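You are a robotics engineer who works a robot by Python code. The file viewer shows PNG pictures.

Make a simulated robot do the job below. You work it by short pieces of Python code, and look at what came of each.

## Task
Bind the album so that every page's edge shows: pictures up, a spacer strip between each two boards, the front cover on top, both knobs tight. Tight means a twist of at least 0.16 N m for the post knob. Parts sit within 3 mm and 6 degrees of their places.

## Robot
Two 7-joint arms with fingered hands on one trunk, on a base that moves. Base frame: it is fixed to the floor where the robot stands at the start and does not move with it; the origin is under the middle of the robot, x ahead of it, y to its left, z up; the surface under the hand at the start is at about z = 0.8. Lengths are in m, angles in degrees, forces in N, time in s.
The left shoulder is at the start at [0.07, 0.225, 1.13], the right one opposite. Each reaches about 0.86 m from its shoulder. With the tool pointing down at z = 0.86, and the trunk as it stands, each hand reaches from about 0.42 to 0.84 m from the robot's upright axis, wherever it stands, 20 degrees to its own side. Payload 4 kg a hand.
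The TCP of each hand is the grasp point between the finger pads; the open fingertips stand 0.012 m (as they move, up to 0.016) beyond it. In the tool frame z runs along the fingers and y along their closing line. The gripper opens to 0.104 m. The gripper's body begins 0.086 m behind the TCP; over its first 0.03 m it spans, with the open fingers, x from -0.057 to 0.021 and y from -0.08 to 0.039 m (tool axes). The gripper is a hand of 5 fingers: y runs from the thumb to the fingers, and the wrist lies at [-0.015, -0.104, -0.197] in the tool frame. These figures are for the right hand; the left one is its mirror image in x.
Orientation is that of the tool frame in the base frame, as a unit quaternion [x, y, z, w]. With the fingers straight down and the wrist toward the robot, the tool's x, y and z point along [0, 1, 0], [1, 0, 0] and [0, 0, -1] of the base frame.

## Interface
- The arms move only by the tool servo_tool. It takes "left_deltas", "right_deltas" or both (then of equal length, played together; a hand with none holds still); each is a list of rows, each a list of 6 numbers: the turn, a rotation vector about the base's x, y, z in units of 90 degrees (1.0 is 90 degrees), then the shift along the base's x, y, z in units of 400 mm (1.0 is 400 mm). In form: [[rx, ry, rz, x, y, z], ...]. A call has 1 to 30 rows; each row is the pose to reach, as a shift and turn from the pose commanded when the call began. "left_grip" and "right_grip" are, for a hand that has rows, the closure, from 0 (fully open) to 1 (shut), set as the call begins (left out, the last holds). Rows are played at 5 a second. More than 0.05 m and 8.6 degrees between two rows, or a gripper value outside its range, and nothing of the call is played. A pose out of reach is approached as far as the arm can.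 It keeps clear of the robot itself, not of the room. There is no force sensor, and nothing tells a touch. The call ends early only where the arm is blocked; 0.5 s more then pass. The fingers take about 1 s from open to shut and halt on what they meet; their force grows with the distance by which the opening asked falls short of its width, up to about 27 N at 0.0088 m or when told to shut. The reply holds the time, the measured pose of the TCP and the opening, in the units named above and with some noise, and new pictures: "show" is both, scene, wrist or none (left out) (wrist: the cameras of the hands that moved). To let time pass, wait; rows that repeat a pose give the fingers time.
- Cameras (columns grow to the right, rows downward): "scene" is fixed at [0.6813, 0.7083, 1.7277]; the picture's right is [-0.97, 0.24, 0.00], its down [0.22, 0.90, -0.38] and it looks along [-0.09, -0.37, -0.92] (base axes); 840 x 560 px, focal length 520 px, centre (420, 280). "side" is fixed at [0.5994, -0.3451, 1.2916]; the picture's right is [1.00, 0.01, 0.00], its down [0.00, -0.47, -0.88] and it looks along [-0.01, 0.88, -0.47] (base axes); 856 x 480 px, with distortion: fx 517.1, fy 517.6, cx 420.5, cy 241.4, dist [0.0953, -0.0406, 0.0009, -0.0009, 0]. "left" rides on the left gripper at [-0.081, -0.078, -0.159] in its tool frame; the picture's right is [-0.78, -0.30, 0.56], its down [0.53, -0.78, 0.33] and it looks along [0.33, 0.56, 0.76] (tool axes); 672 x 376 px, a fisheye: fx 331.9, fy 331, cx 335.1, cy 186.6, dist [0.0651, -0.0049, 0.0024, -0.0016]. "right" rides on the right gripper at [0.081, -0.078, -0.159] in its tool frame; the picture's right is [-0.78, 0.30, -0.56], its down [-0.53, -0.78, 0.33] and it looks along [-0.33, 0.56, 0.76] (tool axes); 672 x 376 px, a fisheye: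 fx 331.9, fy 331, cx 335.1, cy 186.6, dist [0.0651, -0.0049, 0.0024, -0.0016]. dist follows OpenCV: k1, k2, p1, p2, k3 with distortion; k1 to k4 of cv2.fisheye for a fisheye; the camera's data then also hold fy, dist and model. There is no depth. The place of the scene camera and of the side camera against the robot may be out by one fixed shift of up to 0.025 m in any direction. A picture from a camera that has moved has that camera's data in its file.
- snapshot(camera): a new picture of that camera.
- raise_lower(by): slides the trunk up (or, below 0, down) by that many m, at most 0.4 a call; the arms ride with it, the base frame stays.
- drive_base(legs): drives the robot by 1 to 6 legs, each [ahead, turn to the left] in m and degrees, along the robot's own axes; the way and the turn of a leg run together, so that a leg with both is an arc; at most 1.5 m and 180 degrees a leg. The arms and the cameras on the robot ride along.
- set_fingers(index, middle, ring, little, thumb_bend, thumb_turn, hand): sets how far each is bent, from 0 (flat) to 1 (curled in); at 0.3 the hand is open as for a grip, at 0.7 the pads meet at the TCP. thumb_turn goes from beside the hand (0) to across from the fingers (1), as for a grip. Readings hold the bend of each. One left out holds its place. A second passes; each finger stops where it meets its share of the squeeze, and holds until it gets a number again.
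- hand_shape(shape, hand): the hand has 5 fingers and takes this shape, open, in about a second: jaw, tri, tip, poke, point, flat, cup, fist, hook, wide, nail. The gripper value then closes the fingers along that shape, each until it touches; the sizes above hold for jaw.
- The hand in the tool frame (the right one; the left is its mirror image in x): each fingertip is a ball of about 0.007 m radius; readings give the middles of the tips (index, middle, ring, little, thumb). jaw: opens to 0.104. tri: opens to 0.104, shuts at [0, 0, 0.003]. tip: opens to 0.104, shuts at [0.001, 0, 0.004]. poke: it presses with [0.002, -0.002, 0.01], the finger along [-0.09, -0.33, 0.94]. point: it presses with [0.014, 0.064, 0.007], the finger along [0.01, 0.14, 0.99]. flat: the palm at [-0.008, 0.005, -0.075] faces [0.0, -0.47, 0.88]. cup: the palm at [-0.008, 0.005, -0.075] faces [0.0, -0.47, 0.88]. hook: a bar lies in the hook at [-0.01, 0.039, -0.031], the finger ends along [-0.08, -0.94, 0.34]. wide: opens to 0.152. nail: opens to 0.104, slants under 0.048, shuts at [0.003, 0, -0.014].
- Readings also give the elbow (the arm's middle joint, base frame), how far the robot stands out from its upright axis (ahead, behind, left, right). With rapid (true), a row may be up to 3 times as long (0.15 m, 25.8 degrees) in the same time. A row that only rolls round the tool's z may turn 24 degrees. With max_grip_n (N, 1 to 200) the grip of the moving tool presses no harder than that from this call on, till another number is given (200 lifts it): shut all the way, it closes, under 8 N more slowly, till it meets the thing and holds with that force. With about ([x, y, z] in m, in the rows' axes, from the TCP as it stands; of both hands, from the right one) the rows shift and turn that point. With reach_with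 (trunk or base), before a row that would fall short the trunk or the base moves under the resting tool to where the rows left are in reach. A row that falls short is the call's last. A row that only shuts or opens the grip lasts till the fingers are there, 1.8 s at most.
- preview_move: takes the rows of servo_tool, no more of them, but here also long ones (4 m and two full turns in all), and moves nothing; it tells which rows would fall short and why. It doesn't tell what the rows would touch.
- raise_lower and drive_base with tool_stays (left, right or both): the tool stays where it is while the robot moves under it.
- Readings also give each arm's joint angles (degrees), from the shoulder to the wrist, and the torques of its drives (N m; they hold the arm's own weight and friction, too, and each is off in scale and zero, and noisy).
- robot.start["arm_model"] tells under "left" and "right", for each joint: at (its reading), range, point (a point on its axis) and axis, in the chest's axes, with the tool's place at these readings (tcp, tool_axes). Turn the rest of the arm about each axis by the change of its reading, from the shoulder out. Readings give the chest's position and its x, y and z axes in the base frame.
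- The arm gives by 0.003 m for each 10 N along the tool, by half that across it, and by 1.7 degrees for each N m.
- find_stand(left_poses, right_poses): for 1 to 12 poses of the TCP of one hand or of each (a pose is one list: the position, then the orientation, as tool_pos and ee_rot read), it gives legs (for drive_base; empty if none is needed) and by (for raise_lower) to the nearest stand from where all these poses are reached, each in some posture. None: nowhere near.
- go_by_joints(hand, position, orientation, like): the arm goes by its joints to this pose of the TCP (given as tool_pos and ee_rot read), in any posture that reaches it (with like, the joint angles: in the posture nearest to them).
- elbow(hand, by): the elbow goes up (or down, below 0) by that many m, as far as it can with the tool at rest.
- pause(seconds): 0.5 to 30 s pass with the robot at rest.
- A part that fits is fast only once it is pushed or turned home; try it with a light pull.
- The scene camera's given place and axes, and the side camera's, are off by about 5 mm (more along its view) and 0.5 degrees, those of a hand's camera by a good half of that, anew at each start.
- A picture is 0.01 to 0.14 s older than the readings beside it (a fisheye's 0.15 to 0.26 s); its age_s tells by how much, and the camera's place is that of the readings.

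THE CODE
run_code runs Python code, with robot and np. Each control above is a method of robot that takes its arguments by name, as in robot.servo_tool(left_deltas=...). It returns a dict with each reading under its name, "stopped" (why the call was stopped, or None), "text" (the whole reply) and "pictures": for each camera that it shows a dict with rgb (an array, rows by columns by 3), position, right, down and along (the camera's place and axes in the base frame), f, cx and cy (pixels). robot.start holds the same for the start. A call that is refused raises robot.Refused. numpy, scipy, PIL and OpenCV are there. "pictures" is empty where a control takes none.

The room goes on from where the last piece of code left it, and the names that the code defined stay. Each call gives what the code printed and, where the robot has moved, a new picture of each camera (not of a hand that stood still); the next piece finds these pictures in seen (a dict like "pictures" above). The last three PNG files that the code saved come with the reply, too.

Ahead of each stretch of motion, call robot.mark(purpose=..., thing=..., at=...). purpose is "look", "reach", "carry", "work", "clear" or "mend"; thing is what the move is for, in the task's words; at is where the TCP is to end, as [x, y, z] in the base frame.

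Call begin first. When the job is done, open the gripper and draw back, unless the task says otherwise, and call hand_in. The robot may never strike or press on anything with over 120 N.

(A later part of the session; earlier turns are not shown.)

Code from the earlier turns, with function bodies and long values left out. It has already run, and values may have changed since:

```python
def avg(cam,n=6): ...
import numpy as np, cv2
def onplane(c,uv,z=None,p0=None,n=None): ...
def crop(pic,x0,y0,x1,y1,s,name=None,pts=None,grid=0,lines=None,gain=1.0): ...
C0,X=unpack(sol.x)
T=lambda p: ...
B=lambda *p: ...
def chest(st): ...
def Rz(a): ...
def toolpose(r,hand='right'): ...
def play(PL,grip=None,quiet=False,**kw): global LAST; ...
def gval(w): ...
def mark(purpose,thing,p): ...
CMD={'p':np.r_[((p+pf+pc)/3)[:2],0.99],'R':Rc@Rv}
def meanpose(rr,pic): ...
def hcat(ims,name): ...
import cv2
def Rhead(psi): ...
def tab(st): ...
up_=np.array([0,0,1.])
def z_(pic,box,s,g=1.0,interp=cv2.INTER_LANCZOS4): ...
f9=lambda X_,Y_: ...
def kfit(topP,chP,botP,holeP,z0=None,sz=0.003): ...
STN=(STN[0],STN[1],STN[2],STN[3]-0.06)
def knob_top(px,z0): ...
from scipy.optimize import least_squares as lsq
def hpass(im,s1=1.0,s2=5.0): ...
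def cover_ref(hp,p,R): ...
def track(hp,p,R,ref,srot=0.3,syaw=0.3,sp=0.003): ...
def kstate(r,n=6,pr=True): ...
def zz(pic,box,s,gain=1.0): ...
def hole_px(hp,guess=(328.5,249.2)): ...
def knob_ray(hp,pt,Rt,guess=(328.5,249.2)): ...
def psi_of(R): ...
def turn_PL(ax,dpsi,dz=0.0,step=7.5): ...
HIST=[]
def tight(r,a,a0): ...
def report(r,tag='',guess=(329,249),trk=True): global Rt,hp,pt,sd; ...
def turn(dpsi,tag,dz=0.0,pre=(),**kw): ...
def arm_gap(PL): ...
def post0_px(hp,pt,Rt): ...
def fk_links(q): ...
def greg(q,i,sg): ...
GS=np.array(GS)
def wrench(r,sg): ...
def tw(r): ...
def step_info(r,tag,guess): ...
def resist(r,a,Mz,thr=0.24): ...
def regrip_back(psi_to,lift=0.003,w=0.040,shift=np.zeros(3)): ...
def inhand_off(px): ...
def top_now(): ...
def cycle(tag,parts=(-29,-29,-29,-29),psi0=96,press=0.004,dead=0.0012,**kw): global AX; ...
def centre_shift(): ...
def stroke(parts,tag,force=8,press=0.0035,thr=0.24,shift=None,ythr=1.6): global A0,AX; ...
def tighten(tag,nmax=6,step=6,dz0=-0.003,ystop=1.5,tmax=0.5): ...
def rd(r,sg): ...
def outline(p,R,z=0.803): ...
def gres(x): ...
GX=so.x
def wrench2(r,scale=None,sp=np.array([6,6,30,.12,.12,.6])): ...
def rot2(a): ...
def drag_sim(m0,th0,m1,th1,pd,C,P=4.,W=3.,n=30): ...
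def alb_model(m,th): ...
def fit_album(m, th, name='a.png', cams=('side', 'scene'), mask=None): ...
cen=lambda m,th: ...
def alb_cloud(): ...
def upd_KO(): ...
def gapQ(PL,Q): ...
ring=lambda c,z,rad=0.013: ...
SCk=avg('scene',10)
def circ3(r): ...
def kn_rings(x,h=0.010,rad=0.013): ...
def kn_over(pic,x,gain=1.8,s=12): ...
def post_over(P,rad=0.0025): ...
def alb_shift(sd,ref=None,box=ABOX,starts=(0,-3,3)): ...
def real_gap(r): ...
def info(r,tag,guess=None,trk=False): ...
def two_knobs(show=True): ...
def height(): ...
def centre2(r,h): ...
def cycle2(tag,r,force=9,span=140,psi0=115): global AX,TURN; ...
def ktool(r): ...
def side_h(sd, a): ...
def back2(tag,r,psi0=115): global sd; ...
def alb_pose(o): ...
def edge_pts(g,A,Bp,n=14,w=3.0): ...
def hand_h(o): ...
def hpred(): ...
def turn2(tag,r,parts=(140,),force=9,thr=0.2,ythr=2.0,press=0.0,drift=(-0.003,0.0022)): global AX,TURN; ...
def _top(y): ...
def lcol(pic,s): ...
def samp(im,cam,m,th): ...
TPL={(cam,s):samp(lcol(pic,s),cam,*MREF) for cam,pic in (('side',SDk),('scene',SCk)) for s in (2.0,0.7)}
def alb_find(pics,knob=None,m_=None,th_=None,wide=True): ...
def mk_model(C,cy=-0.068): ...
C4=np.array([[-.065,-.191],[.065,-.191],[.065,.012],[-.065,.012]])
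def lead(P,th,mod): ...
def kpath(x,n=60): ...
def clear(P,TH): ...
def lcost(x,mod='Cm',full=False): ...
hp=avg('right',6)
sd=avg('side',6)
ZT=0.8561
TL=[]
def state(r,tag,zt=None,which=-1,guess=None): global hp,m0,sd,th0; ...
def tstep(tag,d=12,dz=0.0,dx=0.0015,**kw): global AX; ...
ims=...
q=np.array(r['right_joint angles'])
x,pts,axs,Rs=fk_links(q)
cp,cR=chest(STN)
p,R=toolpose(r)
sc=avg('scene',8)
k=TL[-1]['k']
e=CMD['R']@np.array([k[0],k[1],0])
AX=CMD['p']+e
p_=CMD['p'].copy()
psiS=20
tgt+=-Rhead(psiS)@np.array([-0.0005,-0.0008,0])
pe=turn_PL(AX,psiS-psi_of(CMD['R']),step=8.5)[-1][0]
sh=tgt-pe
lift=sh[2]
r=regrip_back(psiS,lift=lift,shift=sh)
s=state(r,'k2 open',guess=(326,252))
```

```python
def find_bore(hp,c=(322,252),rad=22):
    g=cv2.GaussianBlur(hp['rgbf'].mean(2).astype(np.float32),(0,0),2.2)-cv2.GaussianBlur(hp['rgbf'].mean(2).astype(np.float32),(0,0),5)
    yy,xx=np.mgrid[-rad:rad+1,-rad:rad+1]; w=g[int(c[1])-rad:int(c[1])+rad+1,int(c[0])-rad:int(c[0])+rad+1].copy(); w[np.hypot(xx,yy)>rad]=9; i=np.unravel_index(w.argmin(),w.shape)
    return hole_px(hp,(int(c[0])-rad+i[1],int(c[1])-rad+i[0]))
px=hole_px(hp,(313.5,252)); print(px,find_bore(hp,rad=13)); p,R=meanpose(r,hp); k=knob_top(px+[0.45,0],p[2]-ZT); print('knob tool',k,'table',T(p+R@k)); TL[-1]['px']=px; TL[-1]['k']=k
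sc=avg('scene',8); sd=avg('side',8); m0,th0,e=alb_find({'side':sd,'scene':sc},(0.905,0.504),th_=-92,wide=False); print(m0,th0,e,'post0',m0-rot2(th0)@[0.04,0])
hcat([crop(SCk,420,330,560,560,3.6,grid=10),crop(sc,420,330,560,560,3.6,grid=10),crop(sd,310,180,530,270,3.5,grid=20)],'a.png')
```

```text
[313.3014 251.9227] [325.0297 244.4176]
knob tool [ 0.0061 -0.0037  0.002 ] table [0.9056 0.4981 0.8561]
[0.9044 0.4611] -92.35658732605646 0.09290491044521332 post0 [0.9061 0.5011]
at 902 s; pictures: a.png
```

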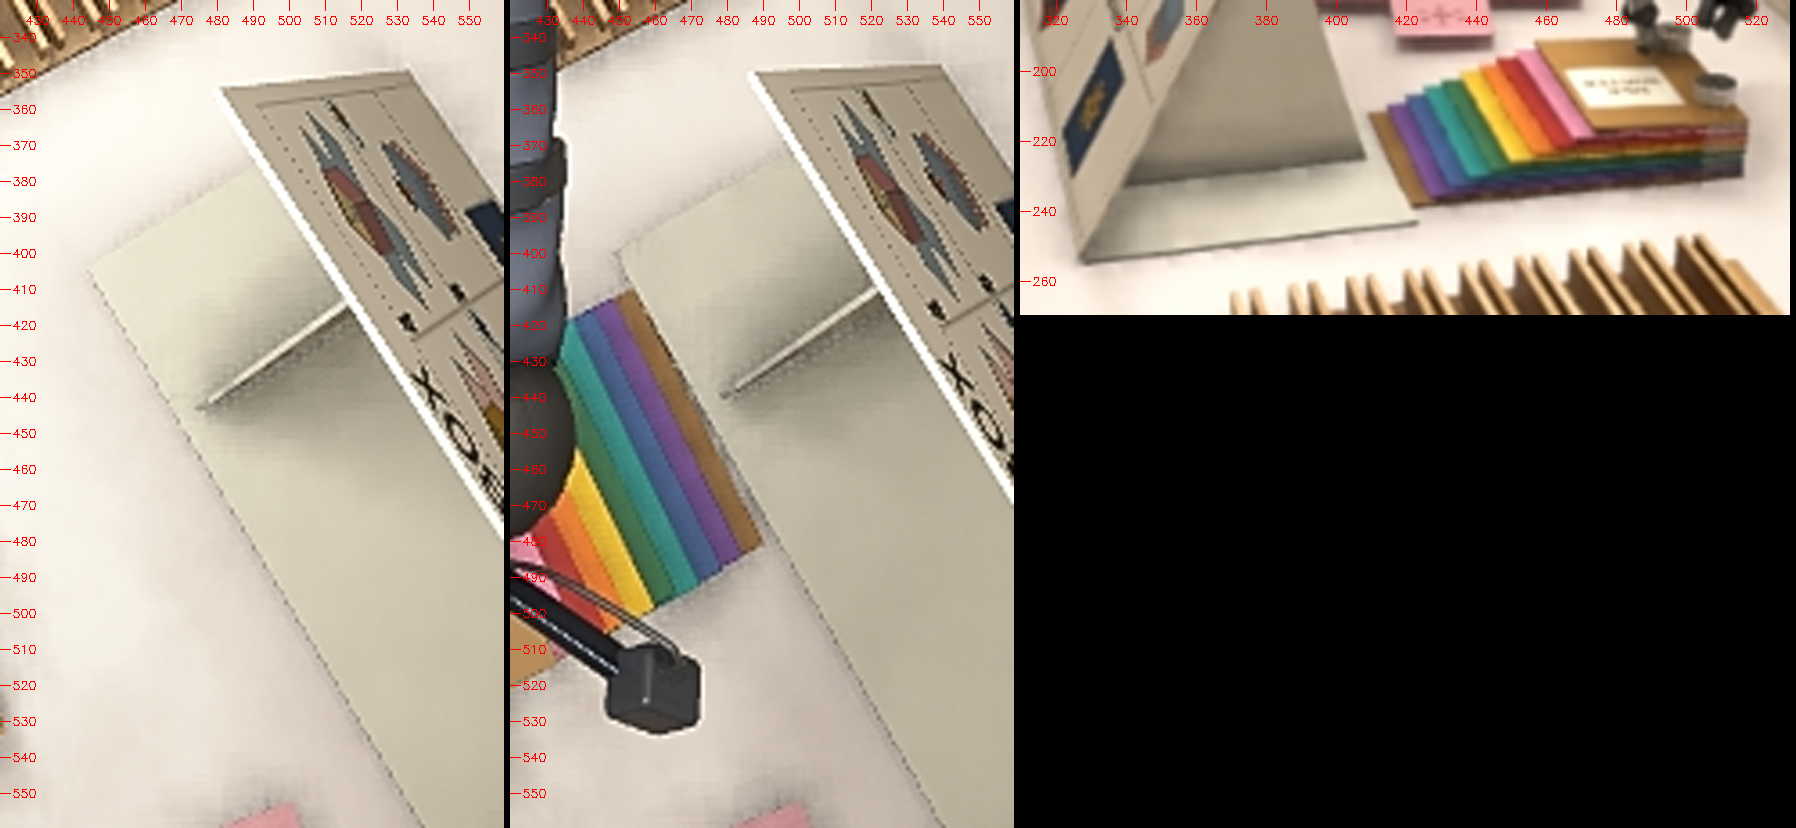

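```python
e=CMD['R']@np.array([k[0],k[1],0]); e[2]=0; Rn=Rhead(0); tgt=CMD['p']+e-Rn@np.array([-0.0008,-0.0008,0]); p_,R_=CMD['p'].copy(),CMD['R']
PL=[(p_+(tgt-p_)*a,Rz(-20*b)@R_) for a,b in ((0.6,0.25),(1,0.62),(1,1),(1,1),(1,1))]; print(arm_gap(PL))
mark('mend','album',tgt); r=play(PL); s=state(r,'k2 open',guess=(325,253))
hcat([z_(hp,(275,215,365,300),8,1.5),zz(sd,(480,172,535,212),16,1.2)],'a.png')
```

```text
[(38, 25, [97, 45, -121, 82, 58, -58, 89], np.float64(0.0)), (38, 25, [97, 45, -121, 82, 58, -58, 89], np.float64(0.0))]
t 903.3 stop None tcp [0.9078 0.4973 0.8586] err mm [-0.3  0.2 -0.8] deg [ 0.   0.  -0.1] w 0.041 q [  98.   45. -122.   82.   58.  -57.   89.] elbow [0.679 0.23  1.185] chest z 1.1616
k2 open psi -0.1 | album [0.9035 0.4639] -91.9 (0.075) | F [ 0.4  0.3 -1. ] twist -0.03 | z 0.8582 tips low 0.8470 w 0.0410 | bore [323.9 252.1] knob [-0.2 -0.4  2.1] | tips [[8, 27, 4], [-9, 27, 4], [-1, -28, 3]]
at 903 s; pictures: scene, right, side, a.png
```

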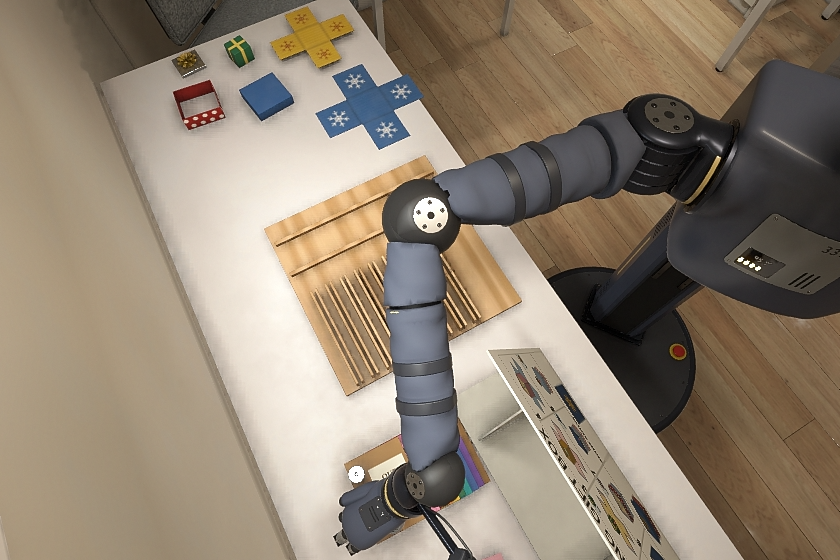

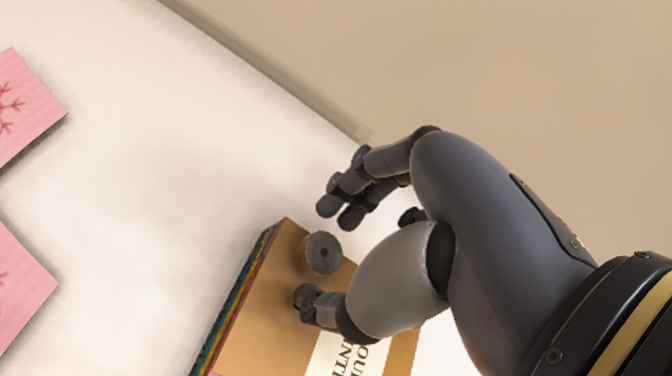

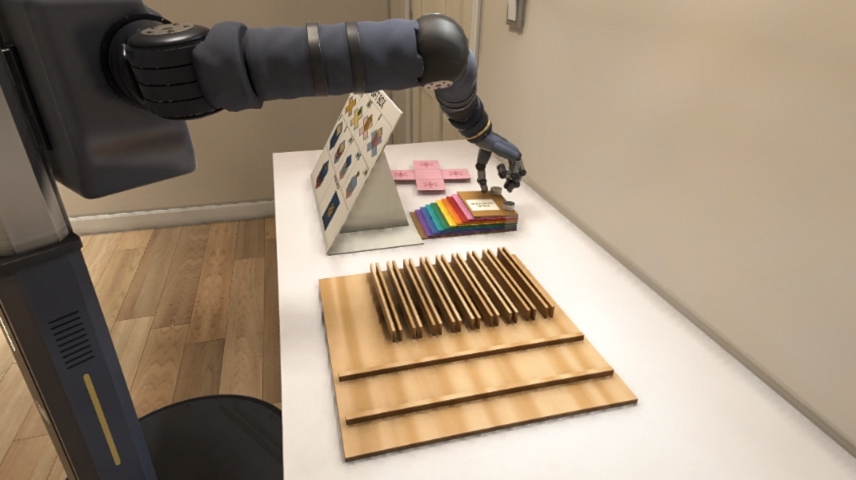

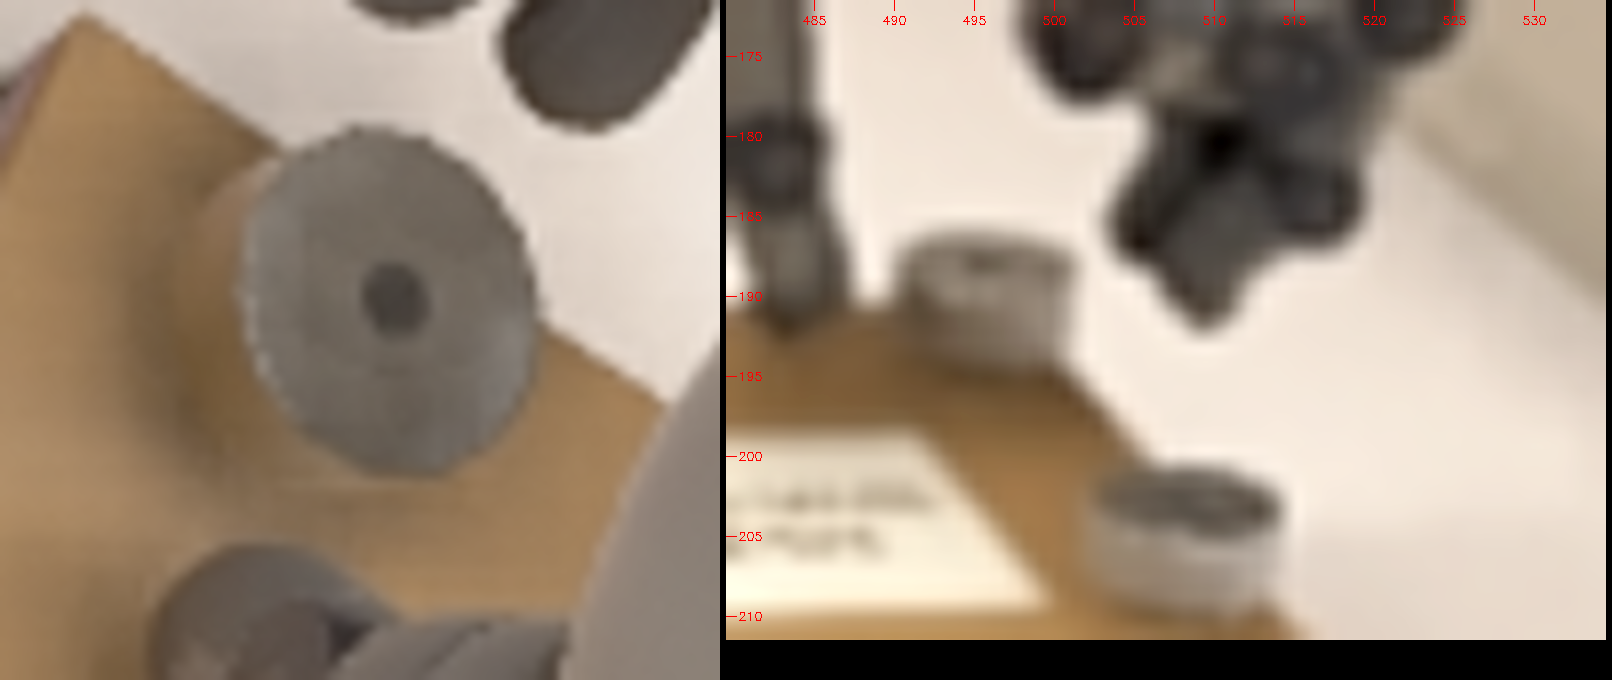

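```python
def state(r,tag,zt=None,guess=None,sx=-1):
    global hp,sd,m0,th0
    zt=ZT if zt is None else zt
    hp=avg('right',4); sd=avg('side',5); p,R=meanpose(r,hp); px=hole_px(hp,guess if guess is not None else TL[-1]['px'])
    k=knob_top(px+[0.45,0],p[2]-zt); kt=T(p+R@k)[:2]+[0,0.003]
    ims={s_:lcol(sd,s_) for s_ in (2.0,0.7)}
    def res_(x,s_):
        d=(samp(ims[s_],'side',x[:2]*1e-3,x[2])-TPL['side',s_]).ravel(); return np.sign(d)*0.12*np.sqrt(np.log1p((d/0.12)**2))
    c=[np.r_[(kt-sx*rot2(th)@[0.04,0])*1000+[du,dv],th] for th in np.arange(-120,45,4.) for du in (-5,0,5) for dv in (-5,0,5)]; x=min(c,key=lambda x:(res_(x,2.0)**2).sum())
    for s_ in (2.0,0.7): sol=lsq(lambda x:res_(x,s_),x,jac=lambda x:np.array([(res_(x+0.1*e,s_)-res_(x-0.1*e,s_))/0.2 for e in np.eye(3)]).T,max_nfev=12); x=sol.x
    m0,th0,e=x[:2]*1e-3,x[2],np.sqrt(2*sol.cost/len(sol.fun)); F,Mz,_,_=wrench2(r); t=np.array(r['right_fingertips'])[[0,1,4]]; low=min((p+R@x)[2] for x in t)-0.007
    Ft=R.T@B(F); m7=(r['right_joint torques'][6]-Ft@[0.0375,0.0122,-0.0092])/0.8
    TL.append(dict(tag=tag,psi=psi_of(R),px=px,th=th0,m=m0,F=F,Mz=Mz,tips=t,k=k,r=r,hp=hp,sd=sd,m7=m7))
    print('%s psi %.1f | album %s %.1f (%.3f) | F %s twist %.2f (J7 %.2f) | z %.4f tips low %.4f w %.4f | bore %s knob %s | tips %s'%(tag,psi_of(R),np.round(m0,4),th0,e,np.round(F,1),Mz,m7,p[2],low,r['right_grip_width'],np.round(px,1),np.round(k*1000,1),np.round(t*1000).astype(int).tolist()))
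    return TL[-1]
def lead_PL(d,dpsi,n,lead_=1.0):
    p_,R_=CMD['p'].copy(),CMD['R']; s=np.arange(1,n+1)/n
    return [(p_+B(d[0]*a**lead_,d[1]*a,0),Rz(dpsi*a)@R_) for a in s]
PL=[(CMD['p'],CMD['R'])]*3+lead_PL((0.012,0.022),35,6,0.5); print(arm_gap(PL))
mark('mend','album',B(0.871,0.519,0.858)); r=play(PL+PL[-1:],quiet=True,grip=1.0,max_grip_n=200); s=state(r,'lead',guess=(324,252))
hcat([z_(hp,(275,215,365,300),8,1.5),zz(sd,(480,172,535,212),16,1.2)],'a.png')
```

```text
[(38, 24, [97, 48, -121, 75, 76, -34, 41], np.float64(0.0)), (38, 24, [97, 48, -121, 75, 76, -34, 41], np.float64(0.0002))]
lead psi 35.1 | album [0.9277 0.4934] -70.1 (0.064) | F [ 1.1 -1.  -7.4] twist -0.08 (J7 -0.11) | z 0.8635 tips low 0.8538 w 0.0076 | bore [324.  246.1] knob [-1.5  5.5  7.4] | tips [[9, 11, 3], [-10, -4, -4], [1, -8, 1]]
at 907 s; pictures: scene, right, side, a.png
```

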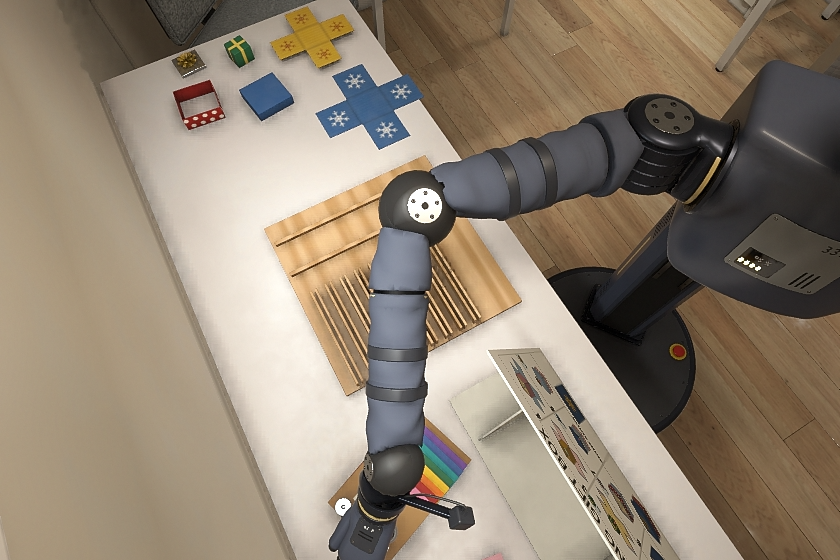

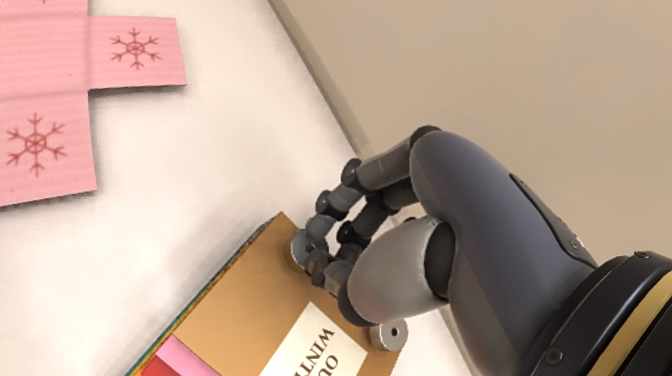

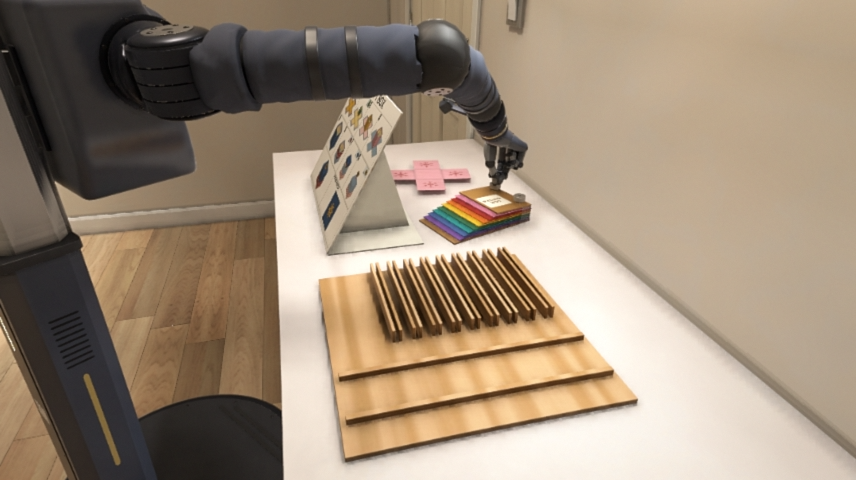

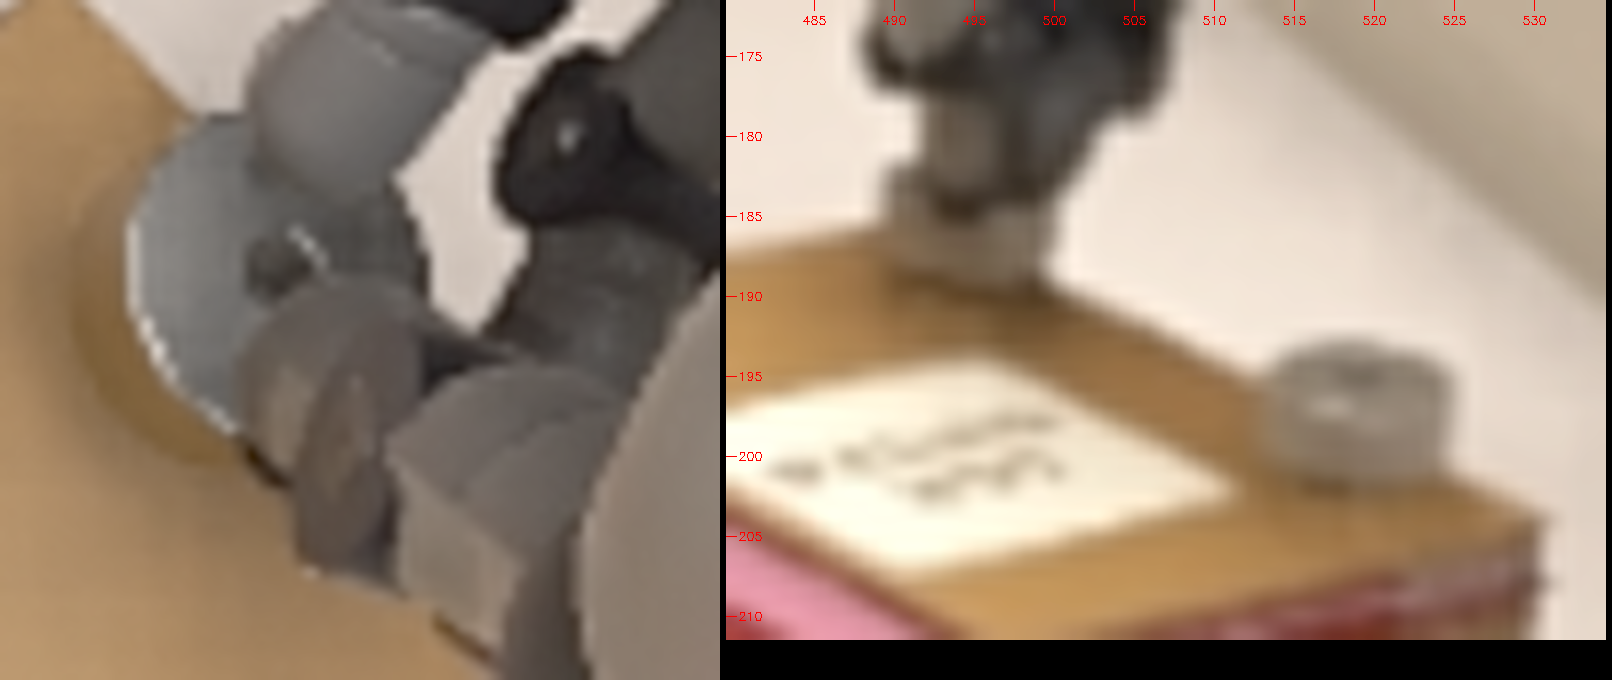

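```python
px=hole_px(hp,(309.5,248)); print(px); px=np.array([309.6,248.0]); p,R=meanpose(r,hp); k=knob_top(px+[0.45,0],p[2]-ZT); print('knob tool',k,'table',T(p+R@k),'album post0',m0-rot2(th0)@[0.04,0])
e=CMD['R']@np.array([k[0],k[1],0]); e[2]=0; Rn=Rhead(12); p_,R_=CMD['p'].copy(),CMD['R']; tgt=p_+e-Rn@np.array([-0.0008,-0.0008,0]); tgt[2]=0.8562
dps=12-psi_of(R_)
def at(a,z,b): q_=p_+(tgt-p_)*a; q_[2]=z; return (q_,Rz(dps*b)@R_)
PL=[at(0,0.8665,0),at(0,0.8705,0),at(0.5,0.8705,0.3),at(1,0.8695,0.65),at(1,0.864,1),at(1,0.8585,1),at(1,0.8562,1),at(1,0.8562,1),at(1,0.8562,1)]; print(arm_gap(PL))
mark('mend','album',tgt); r=play(PL,grip=gval(0.042)); s=state(r,'k2 open',guess=(326.5,251.5))
hcat([z_(hp,(275,215,365,300),8,1.5),zz(sd,(480,172,535,212),16,1.2)],'a.png')
```

```text
[309.2852 248.4646]
knob tool [ 0.0067 -0.0003  0.0074] table [0.9146 0.5287 0.8561] album post0 [0.9141 0.531 ]
[(42, 24, [98, 42, -123, 77, 63, -48, 76], np.float64(0.0)), (42, 24, [98, 42, -123, 77, 63, -48, 76], np.float64(0.0001))]
t 908.5 stop None tcp [0.914  0.5277 0.8556] err mm [-2.6  2.4 -0.6] deg [ 0.1 -0.1 -0.1] w 0.0403 q [  96.   43. -121.   77.   61.  -48.   77.] elbow [0.683 0.239 1.184] chest z 1.1635
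k2 open psi 12.0 | album [0.9208 0.4856] -69.5 (0.064) | F [ 0.1 -0.  -0.8] twist -0.05 (J7 -0.09) | z 0.8551 tips low 0.8438 w 0.0403 | bore [328.7 253.2] knob [-1.7 -1.  -1. ] | tips [[8, 28, 4], [-9, 29, 4], [0, -29, 3]]
at 909 s; pictures: scene, right, side, a.png
```

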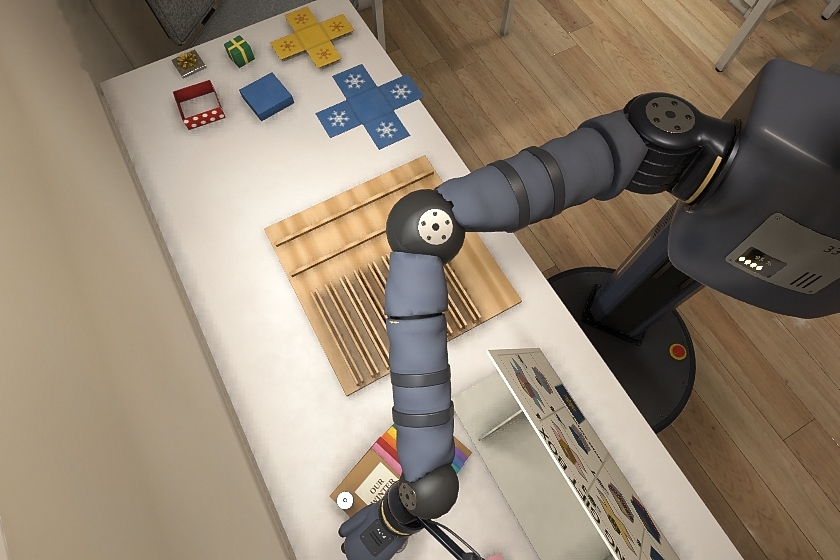

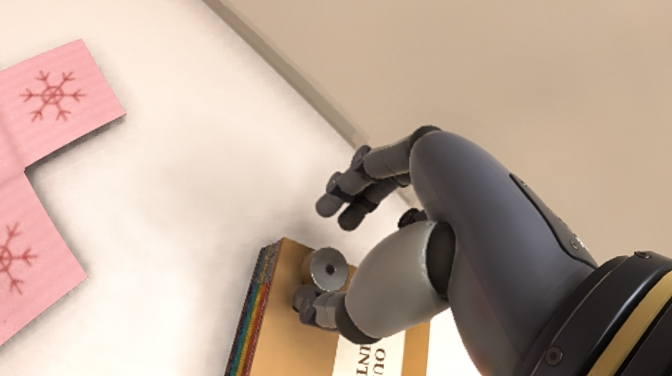

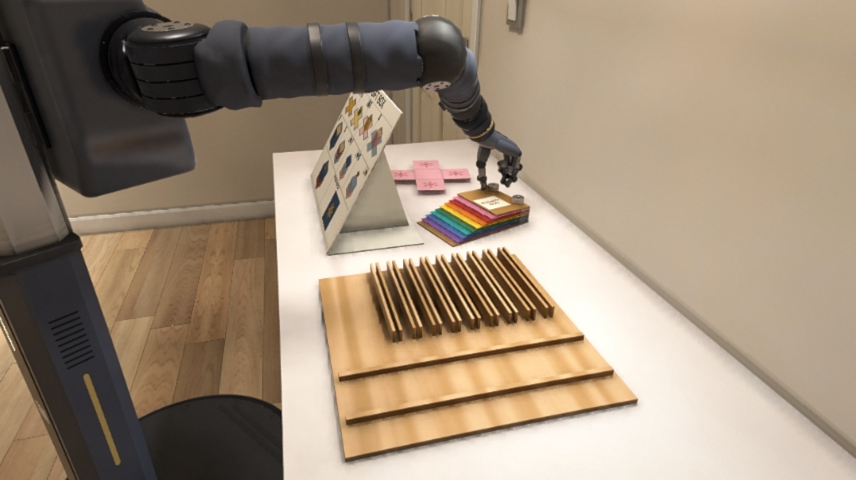

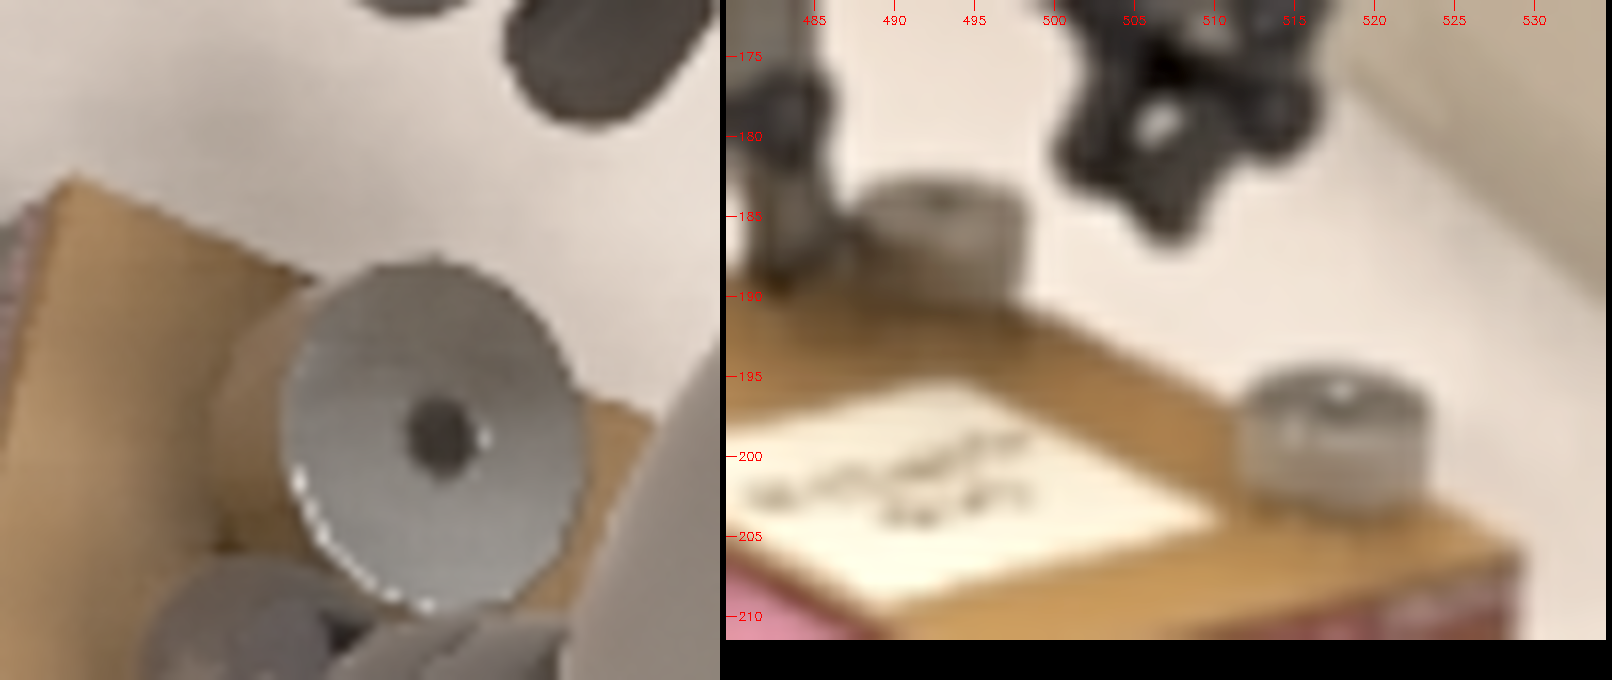

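```python
def find_bore(hp,c=(324,254),rad=24):
    g=hp['rgbf'].mean(2).astype(np.float32); g=np.log(g+10); yy,xx=np.mgrid[-13:14,-13:14]; rr=np.hypot(xx/0.85,yy)
    ki=(rr<3.6).astype(np.float32); ko=((rr>6.5)&(rr<11)).astype(np.float32); ki/=ki.sum(); ko/=ko.sum()
    mo=cv2.filter2D(g,-1,ko); so=np.sqrt(np.clip(cv2.filter2D(g*g,-1,ko)-mo*mo,0,None)); sc_=mo-cv2.filter2D(g,-1,ki)-1.5*so
    w=sc_[c[1]-rad:c[1]+rad+1,c[0]-rad:c[0]+rad+1]; i=np.unravel_index(w.argmax(),w.shape)
    return hole_px(hp,(c[0]-rad+i[1],c[1]-rad+i[0])),float(w.max())
for s_ in TL: print(s_['tag'],np.round(s_['px'],1),find_bore(s_['hp']))
px,q_=find_bore(hp); p,R=meanpose(r,hp); k=knob_top(px+[0.45,0],p[2]-ZT); print(k); assert np.linalg.norm(px-[329.8,269.2])<2
e=CMD['R']@(np.array([k[0],k[1],0])-[-0.0008,-0.0008,0]); e[2]=0.0005; p_=CMD['p'].copy()
PL=[(p_+e*a,CMD['R']) for a in (0.5,1,1,1)]
mark('mend','album',p_+e); r=play(PL); hp=avg('right',3); s=state(r,'k2 open',guess=find_bore(hp)[0])
hcat([z_(hp,(275,215,365,300),8,1.5),zz(sd,(480,172,535,212),16,1.2)],'a.png')
```

```text
k2 open [323.5 251.6] (array([323.531, 251.611]), 0.6278413534164429)
k2 press [325.9 252.2] (array([325.9058, 252.2118]), 0.5403172969818115)
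k2 tight [330.5 252.6] (array([330.4615, 252.6344]), 0.5961109399795532)
k2 tight [330.7 251.9] (array([330.7434, 251.8602]), 0.4850432872772217)
k2 tight [325.2 250.2] (array([325.1919, 250.2467]), 0.5072722434997559)
k2 open [313.3 251.9] (array([313.3014, 251.9227]), 0.5582659244537354)
k2 open [323.9 252.1] (array([323.8947, 252.0844]), 0.47596463561058044)
lead [324.  246.1] (array([309.2852, 248.4646]), 0.22051724791526794)
k2 open [328.7 253.2] (array([329.6378, 268.6891]), 0.6900858879089355)
[-0.0055 -0.0089 -0.001 ]
t 909.4 stop None tcp [0.908  0.5212 0.8553] err mm [-1.7  2.1 -1.4] deg [-0.  -0.2 -0.1] w 0.0403 q [  97.   44. -121.   80.   59.  -49.   78.] elbow [0.679 0.231 1.184] chest z 1.1635
k2 open psi 12.0 | album [0.9209 0.4853] -69.5 (0.065) | F [ 0.2 -0.2 -0.2] twist -0.04 (J7 -0.08) | z 0.8555 tips low 0.8442 w 0.0403 | bore [326.8 252.3] knob [-0.6 -0.9 -0.6] | tips [[8, 28, 4], [-9, 29, 4], [0, -29, 3]]
at 909 s; pictures: scene, right, side, a.png
```

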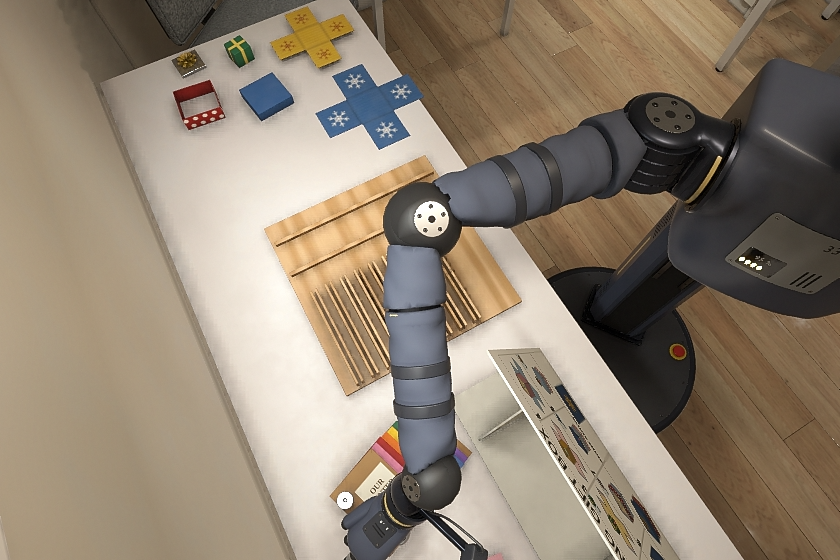

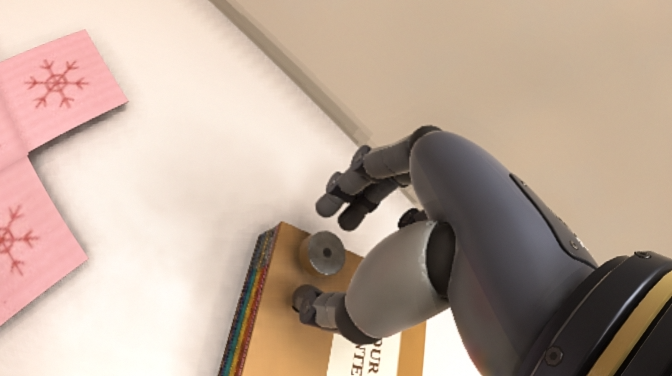

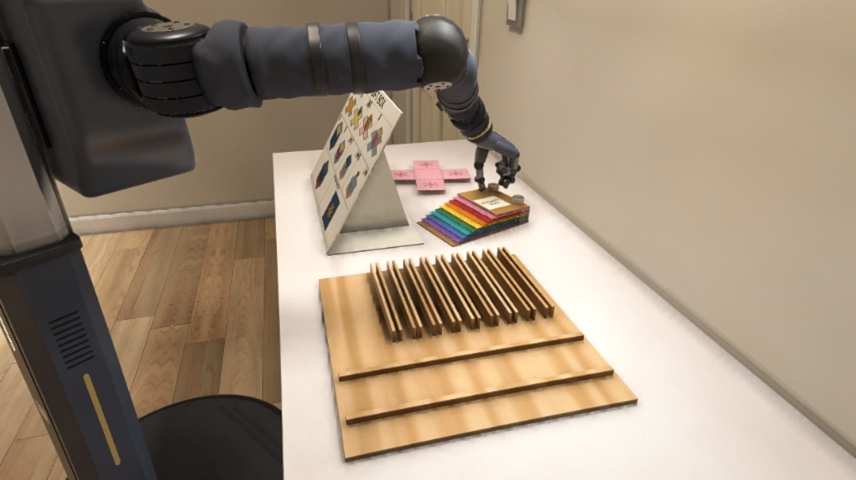

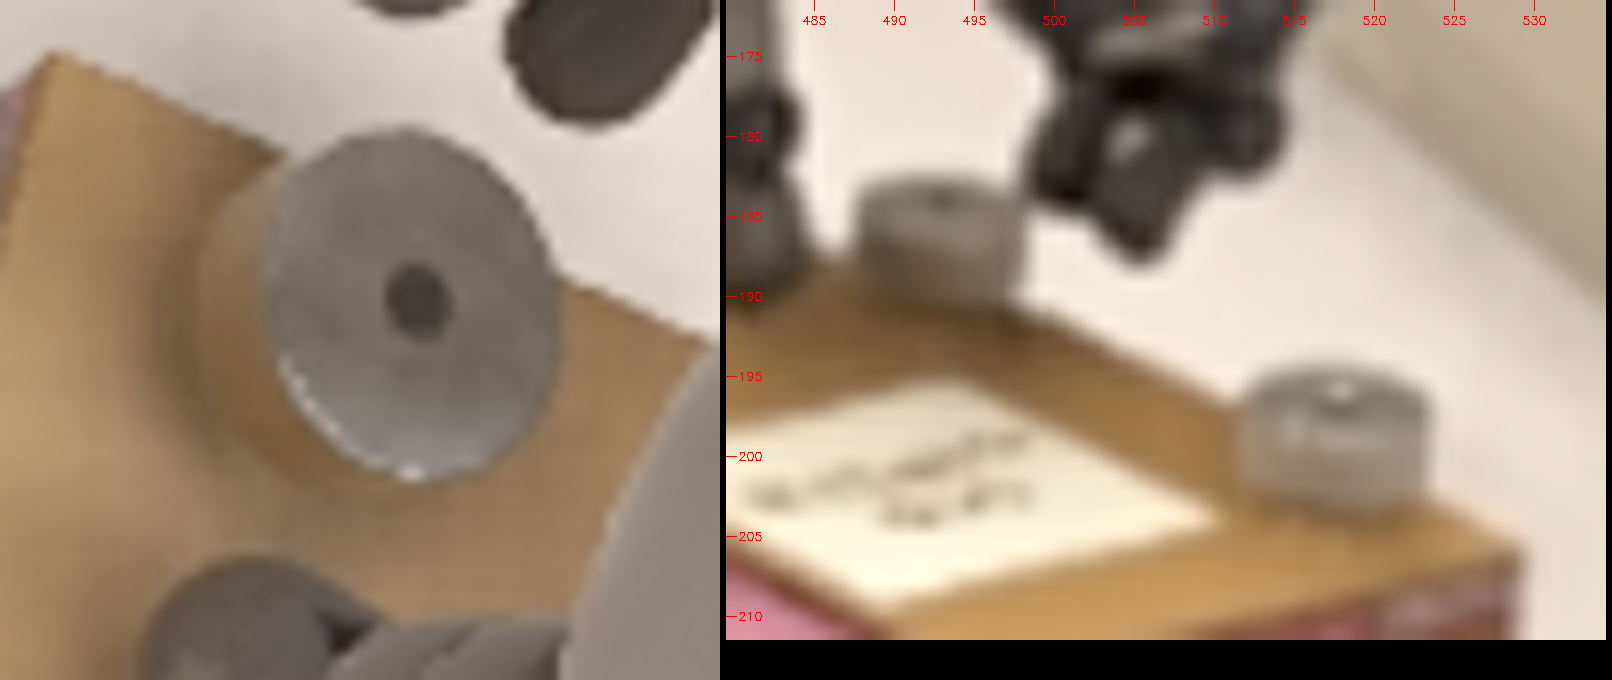

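```python
_state=state
def state(r,tag,**kw):
    if 'guess' not in kw: kw['guess']=find_bore(avg('right',2))[0]
    return _state(r,tag,**kw)
PL=[(CMD['p'],CMD['R'])]*3+lead_PL((-0.007,0.004),42,7); print(arm_gap(PL))
mark('mend','album',B(0.895,0.465,0.856)); r=play(PL+PL[-1:],quiet=True,grip=1.0,max_grip_n=12); s=state(r,'lead')
hcat([z_(hp,(275,215,365,300),8,1.5),zz(sd,(475,172,535,212),16,1.2)],'a.png')
```

```text
[(39, 25, [93, 50, -116, 74, 96, -31, 4], np.float64(0.0)), (39, 25, [93, 50, -116, 74, 96, -31, 4], np.float64(0.0003))]
lead psi 54.2 | album [0.937  0.5043] -32.7 (0.057) | F [ 0.  -1.1 -0.2] twist -0.14 (J7 -0.14) | z 0.8556 tips low 0.8448 w 0.0144 | bore [327.6 252.6] knob [-1.2 -0.7 -0.5] | tips [[9, 14, 4], [-9, 15, 4], [1, -17, 3]]
at 913 s; pictures: scene, right, side, a.png
```

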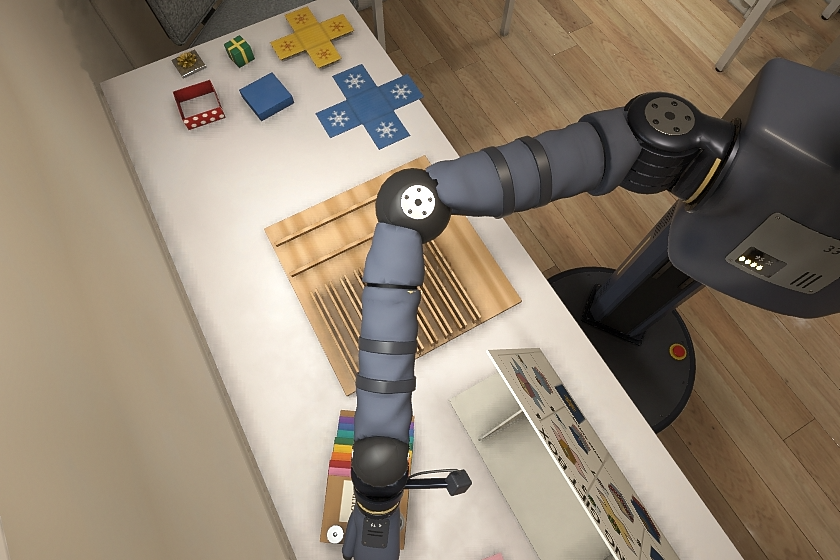

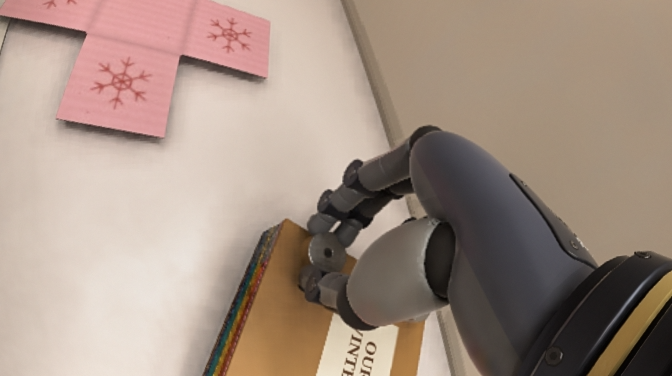

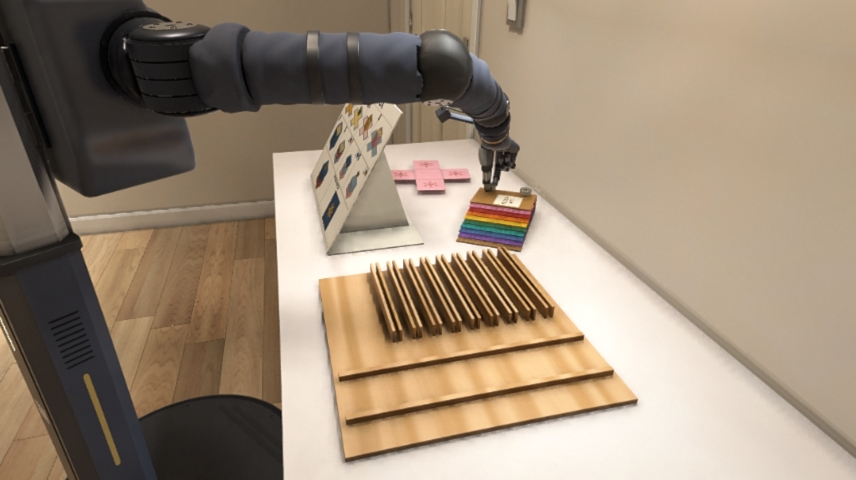

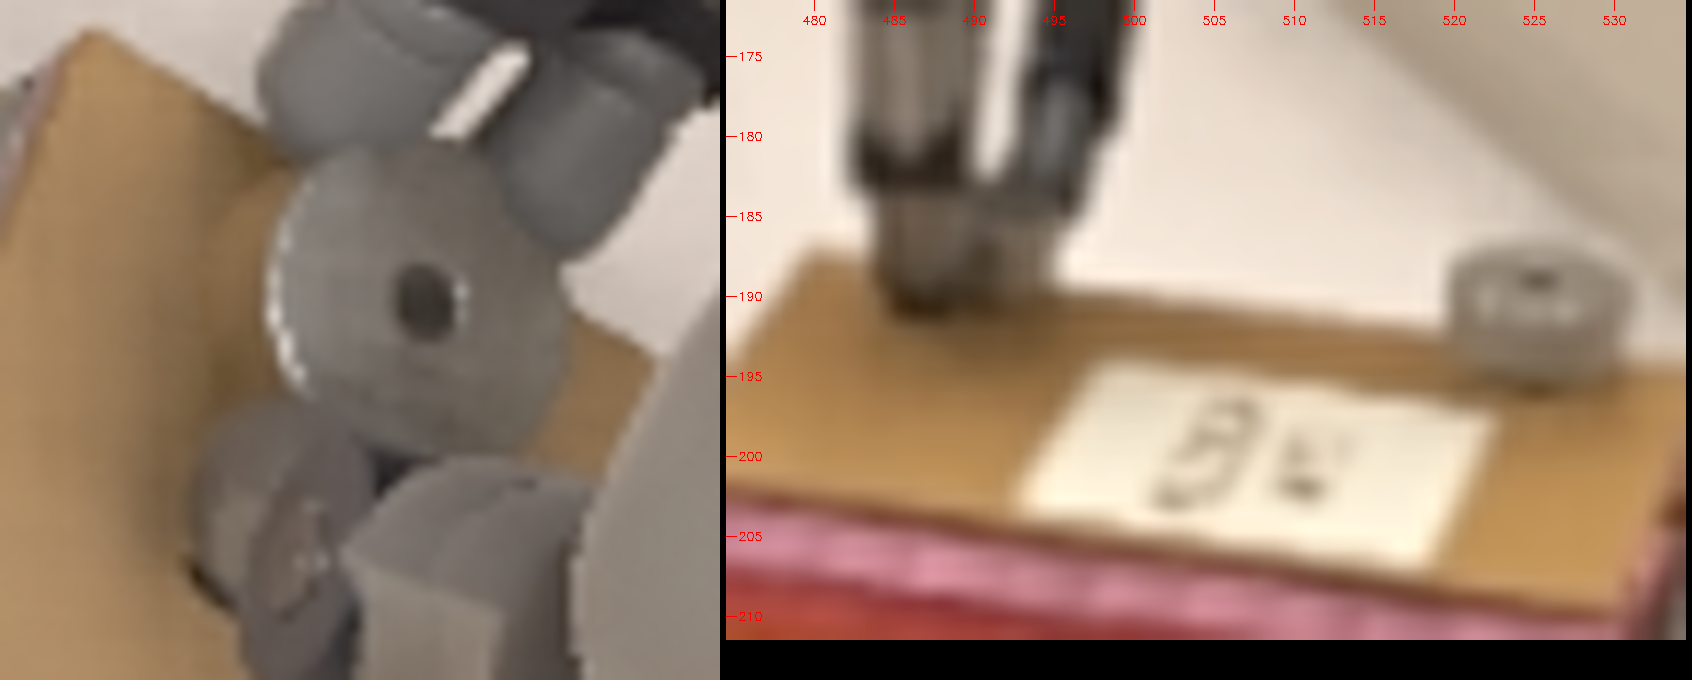

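```python
PL=lead_PL((-0.021,-0.006),42,7); print(arm_gap(PL))
mark('mend','album',B(0.874,0.461,0.856)); r=play(PL+PL[-1:],quiet=True); s=state(r,'lead')
print('post0',m0-rot2(th0)@[0.04,0],'corners',[np.round(m0+rot2(th0)@c_,4) for c_ in C4])
print('tray right edge',T(onplane(C0['scene'],np.array([[346.5,395.5],[264.8,229.3]]),z=0.807)))
hcat([z_(hp,(275,215,365,300),8,1.5),crop(SCk,320,360,390,430,10,grid=10)],'a.png')
```

```text
[(75, 34, [81, 47, -95, 56, 126, -57, -66], np.float64(0.0)), (75, 34, [81, 47, -95, 56, 126, -57, -66], np.float64(0.0002))]
lead psi 95.8 | album [0.9235 0.5274] 7.9 (0.052) | F [-0.2  0.  -0.4] twist -0.03 (J7 -0.06) | z 0.8567 tips low 0.8455 w 0.0150 | bore [328.4 252.6] knob [-2.3  0.1  0.6] | tips [[8, 13, 4], [-9, 15, 4], [1, -17, 3]]
post0 [0.8839 0.5218] corners [array([0.8856, 0.3292]), array([1.0143, 0.3472]), array([0.9862, 0.5482]), array([0.8575, 0.5303])]
tray right edge [[ 0.8638  0.2911  0.807 ]
 [ 0.8618 -0.0841  0.807 ]]
at 915 s; pictures: scene, right, side, a.png
```

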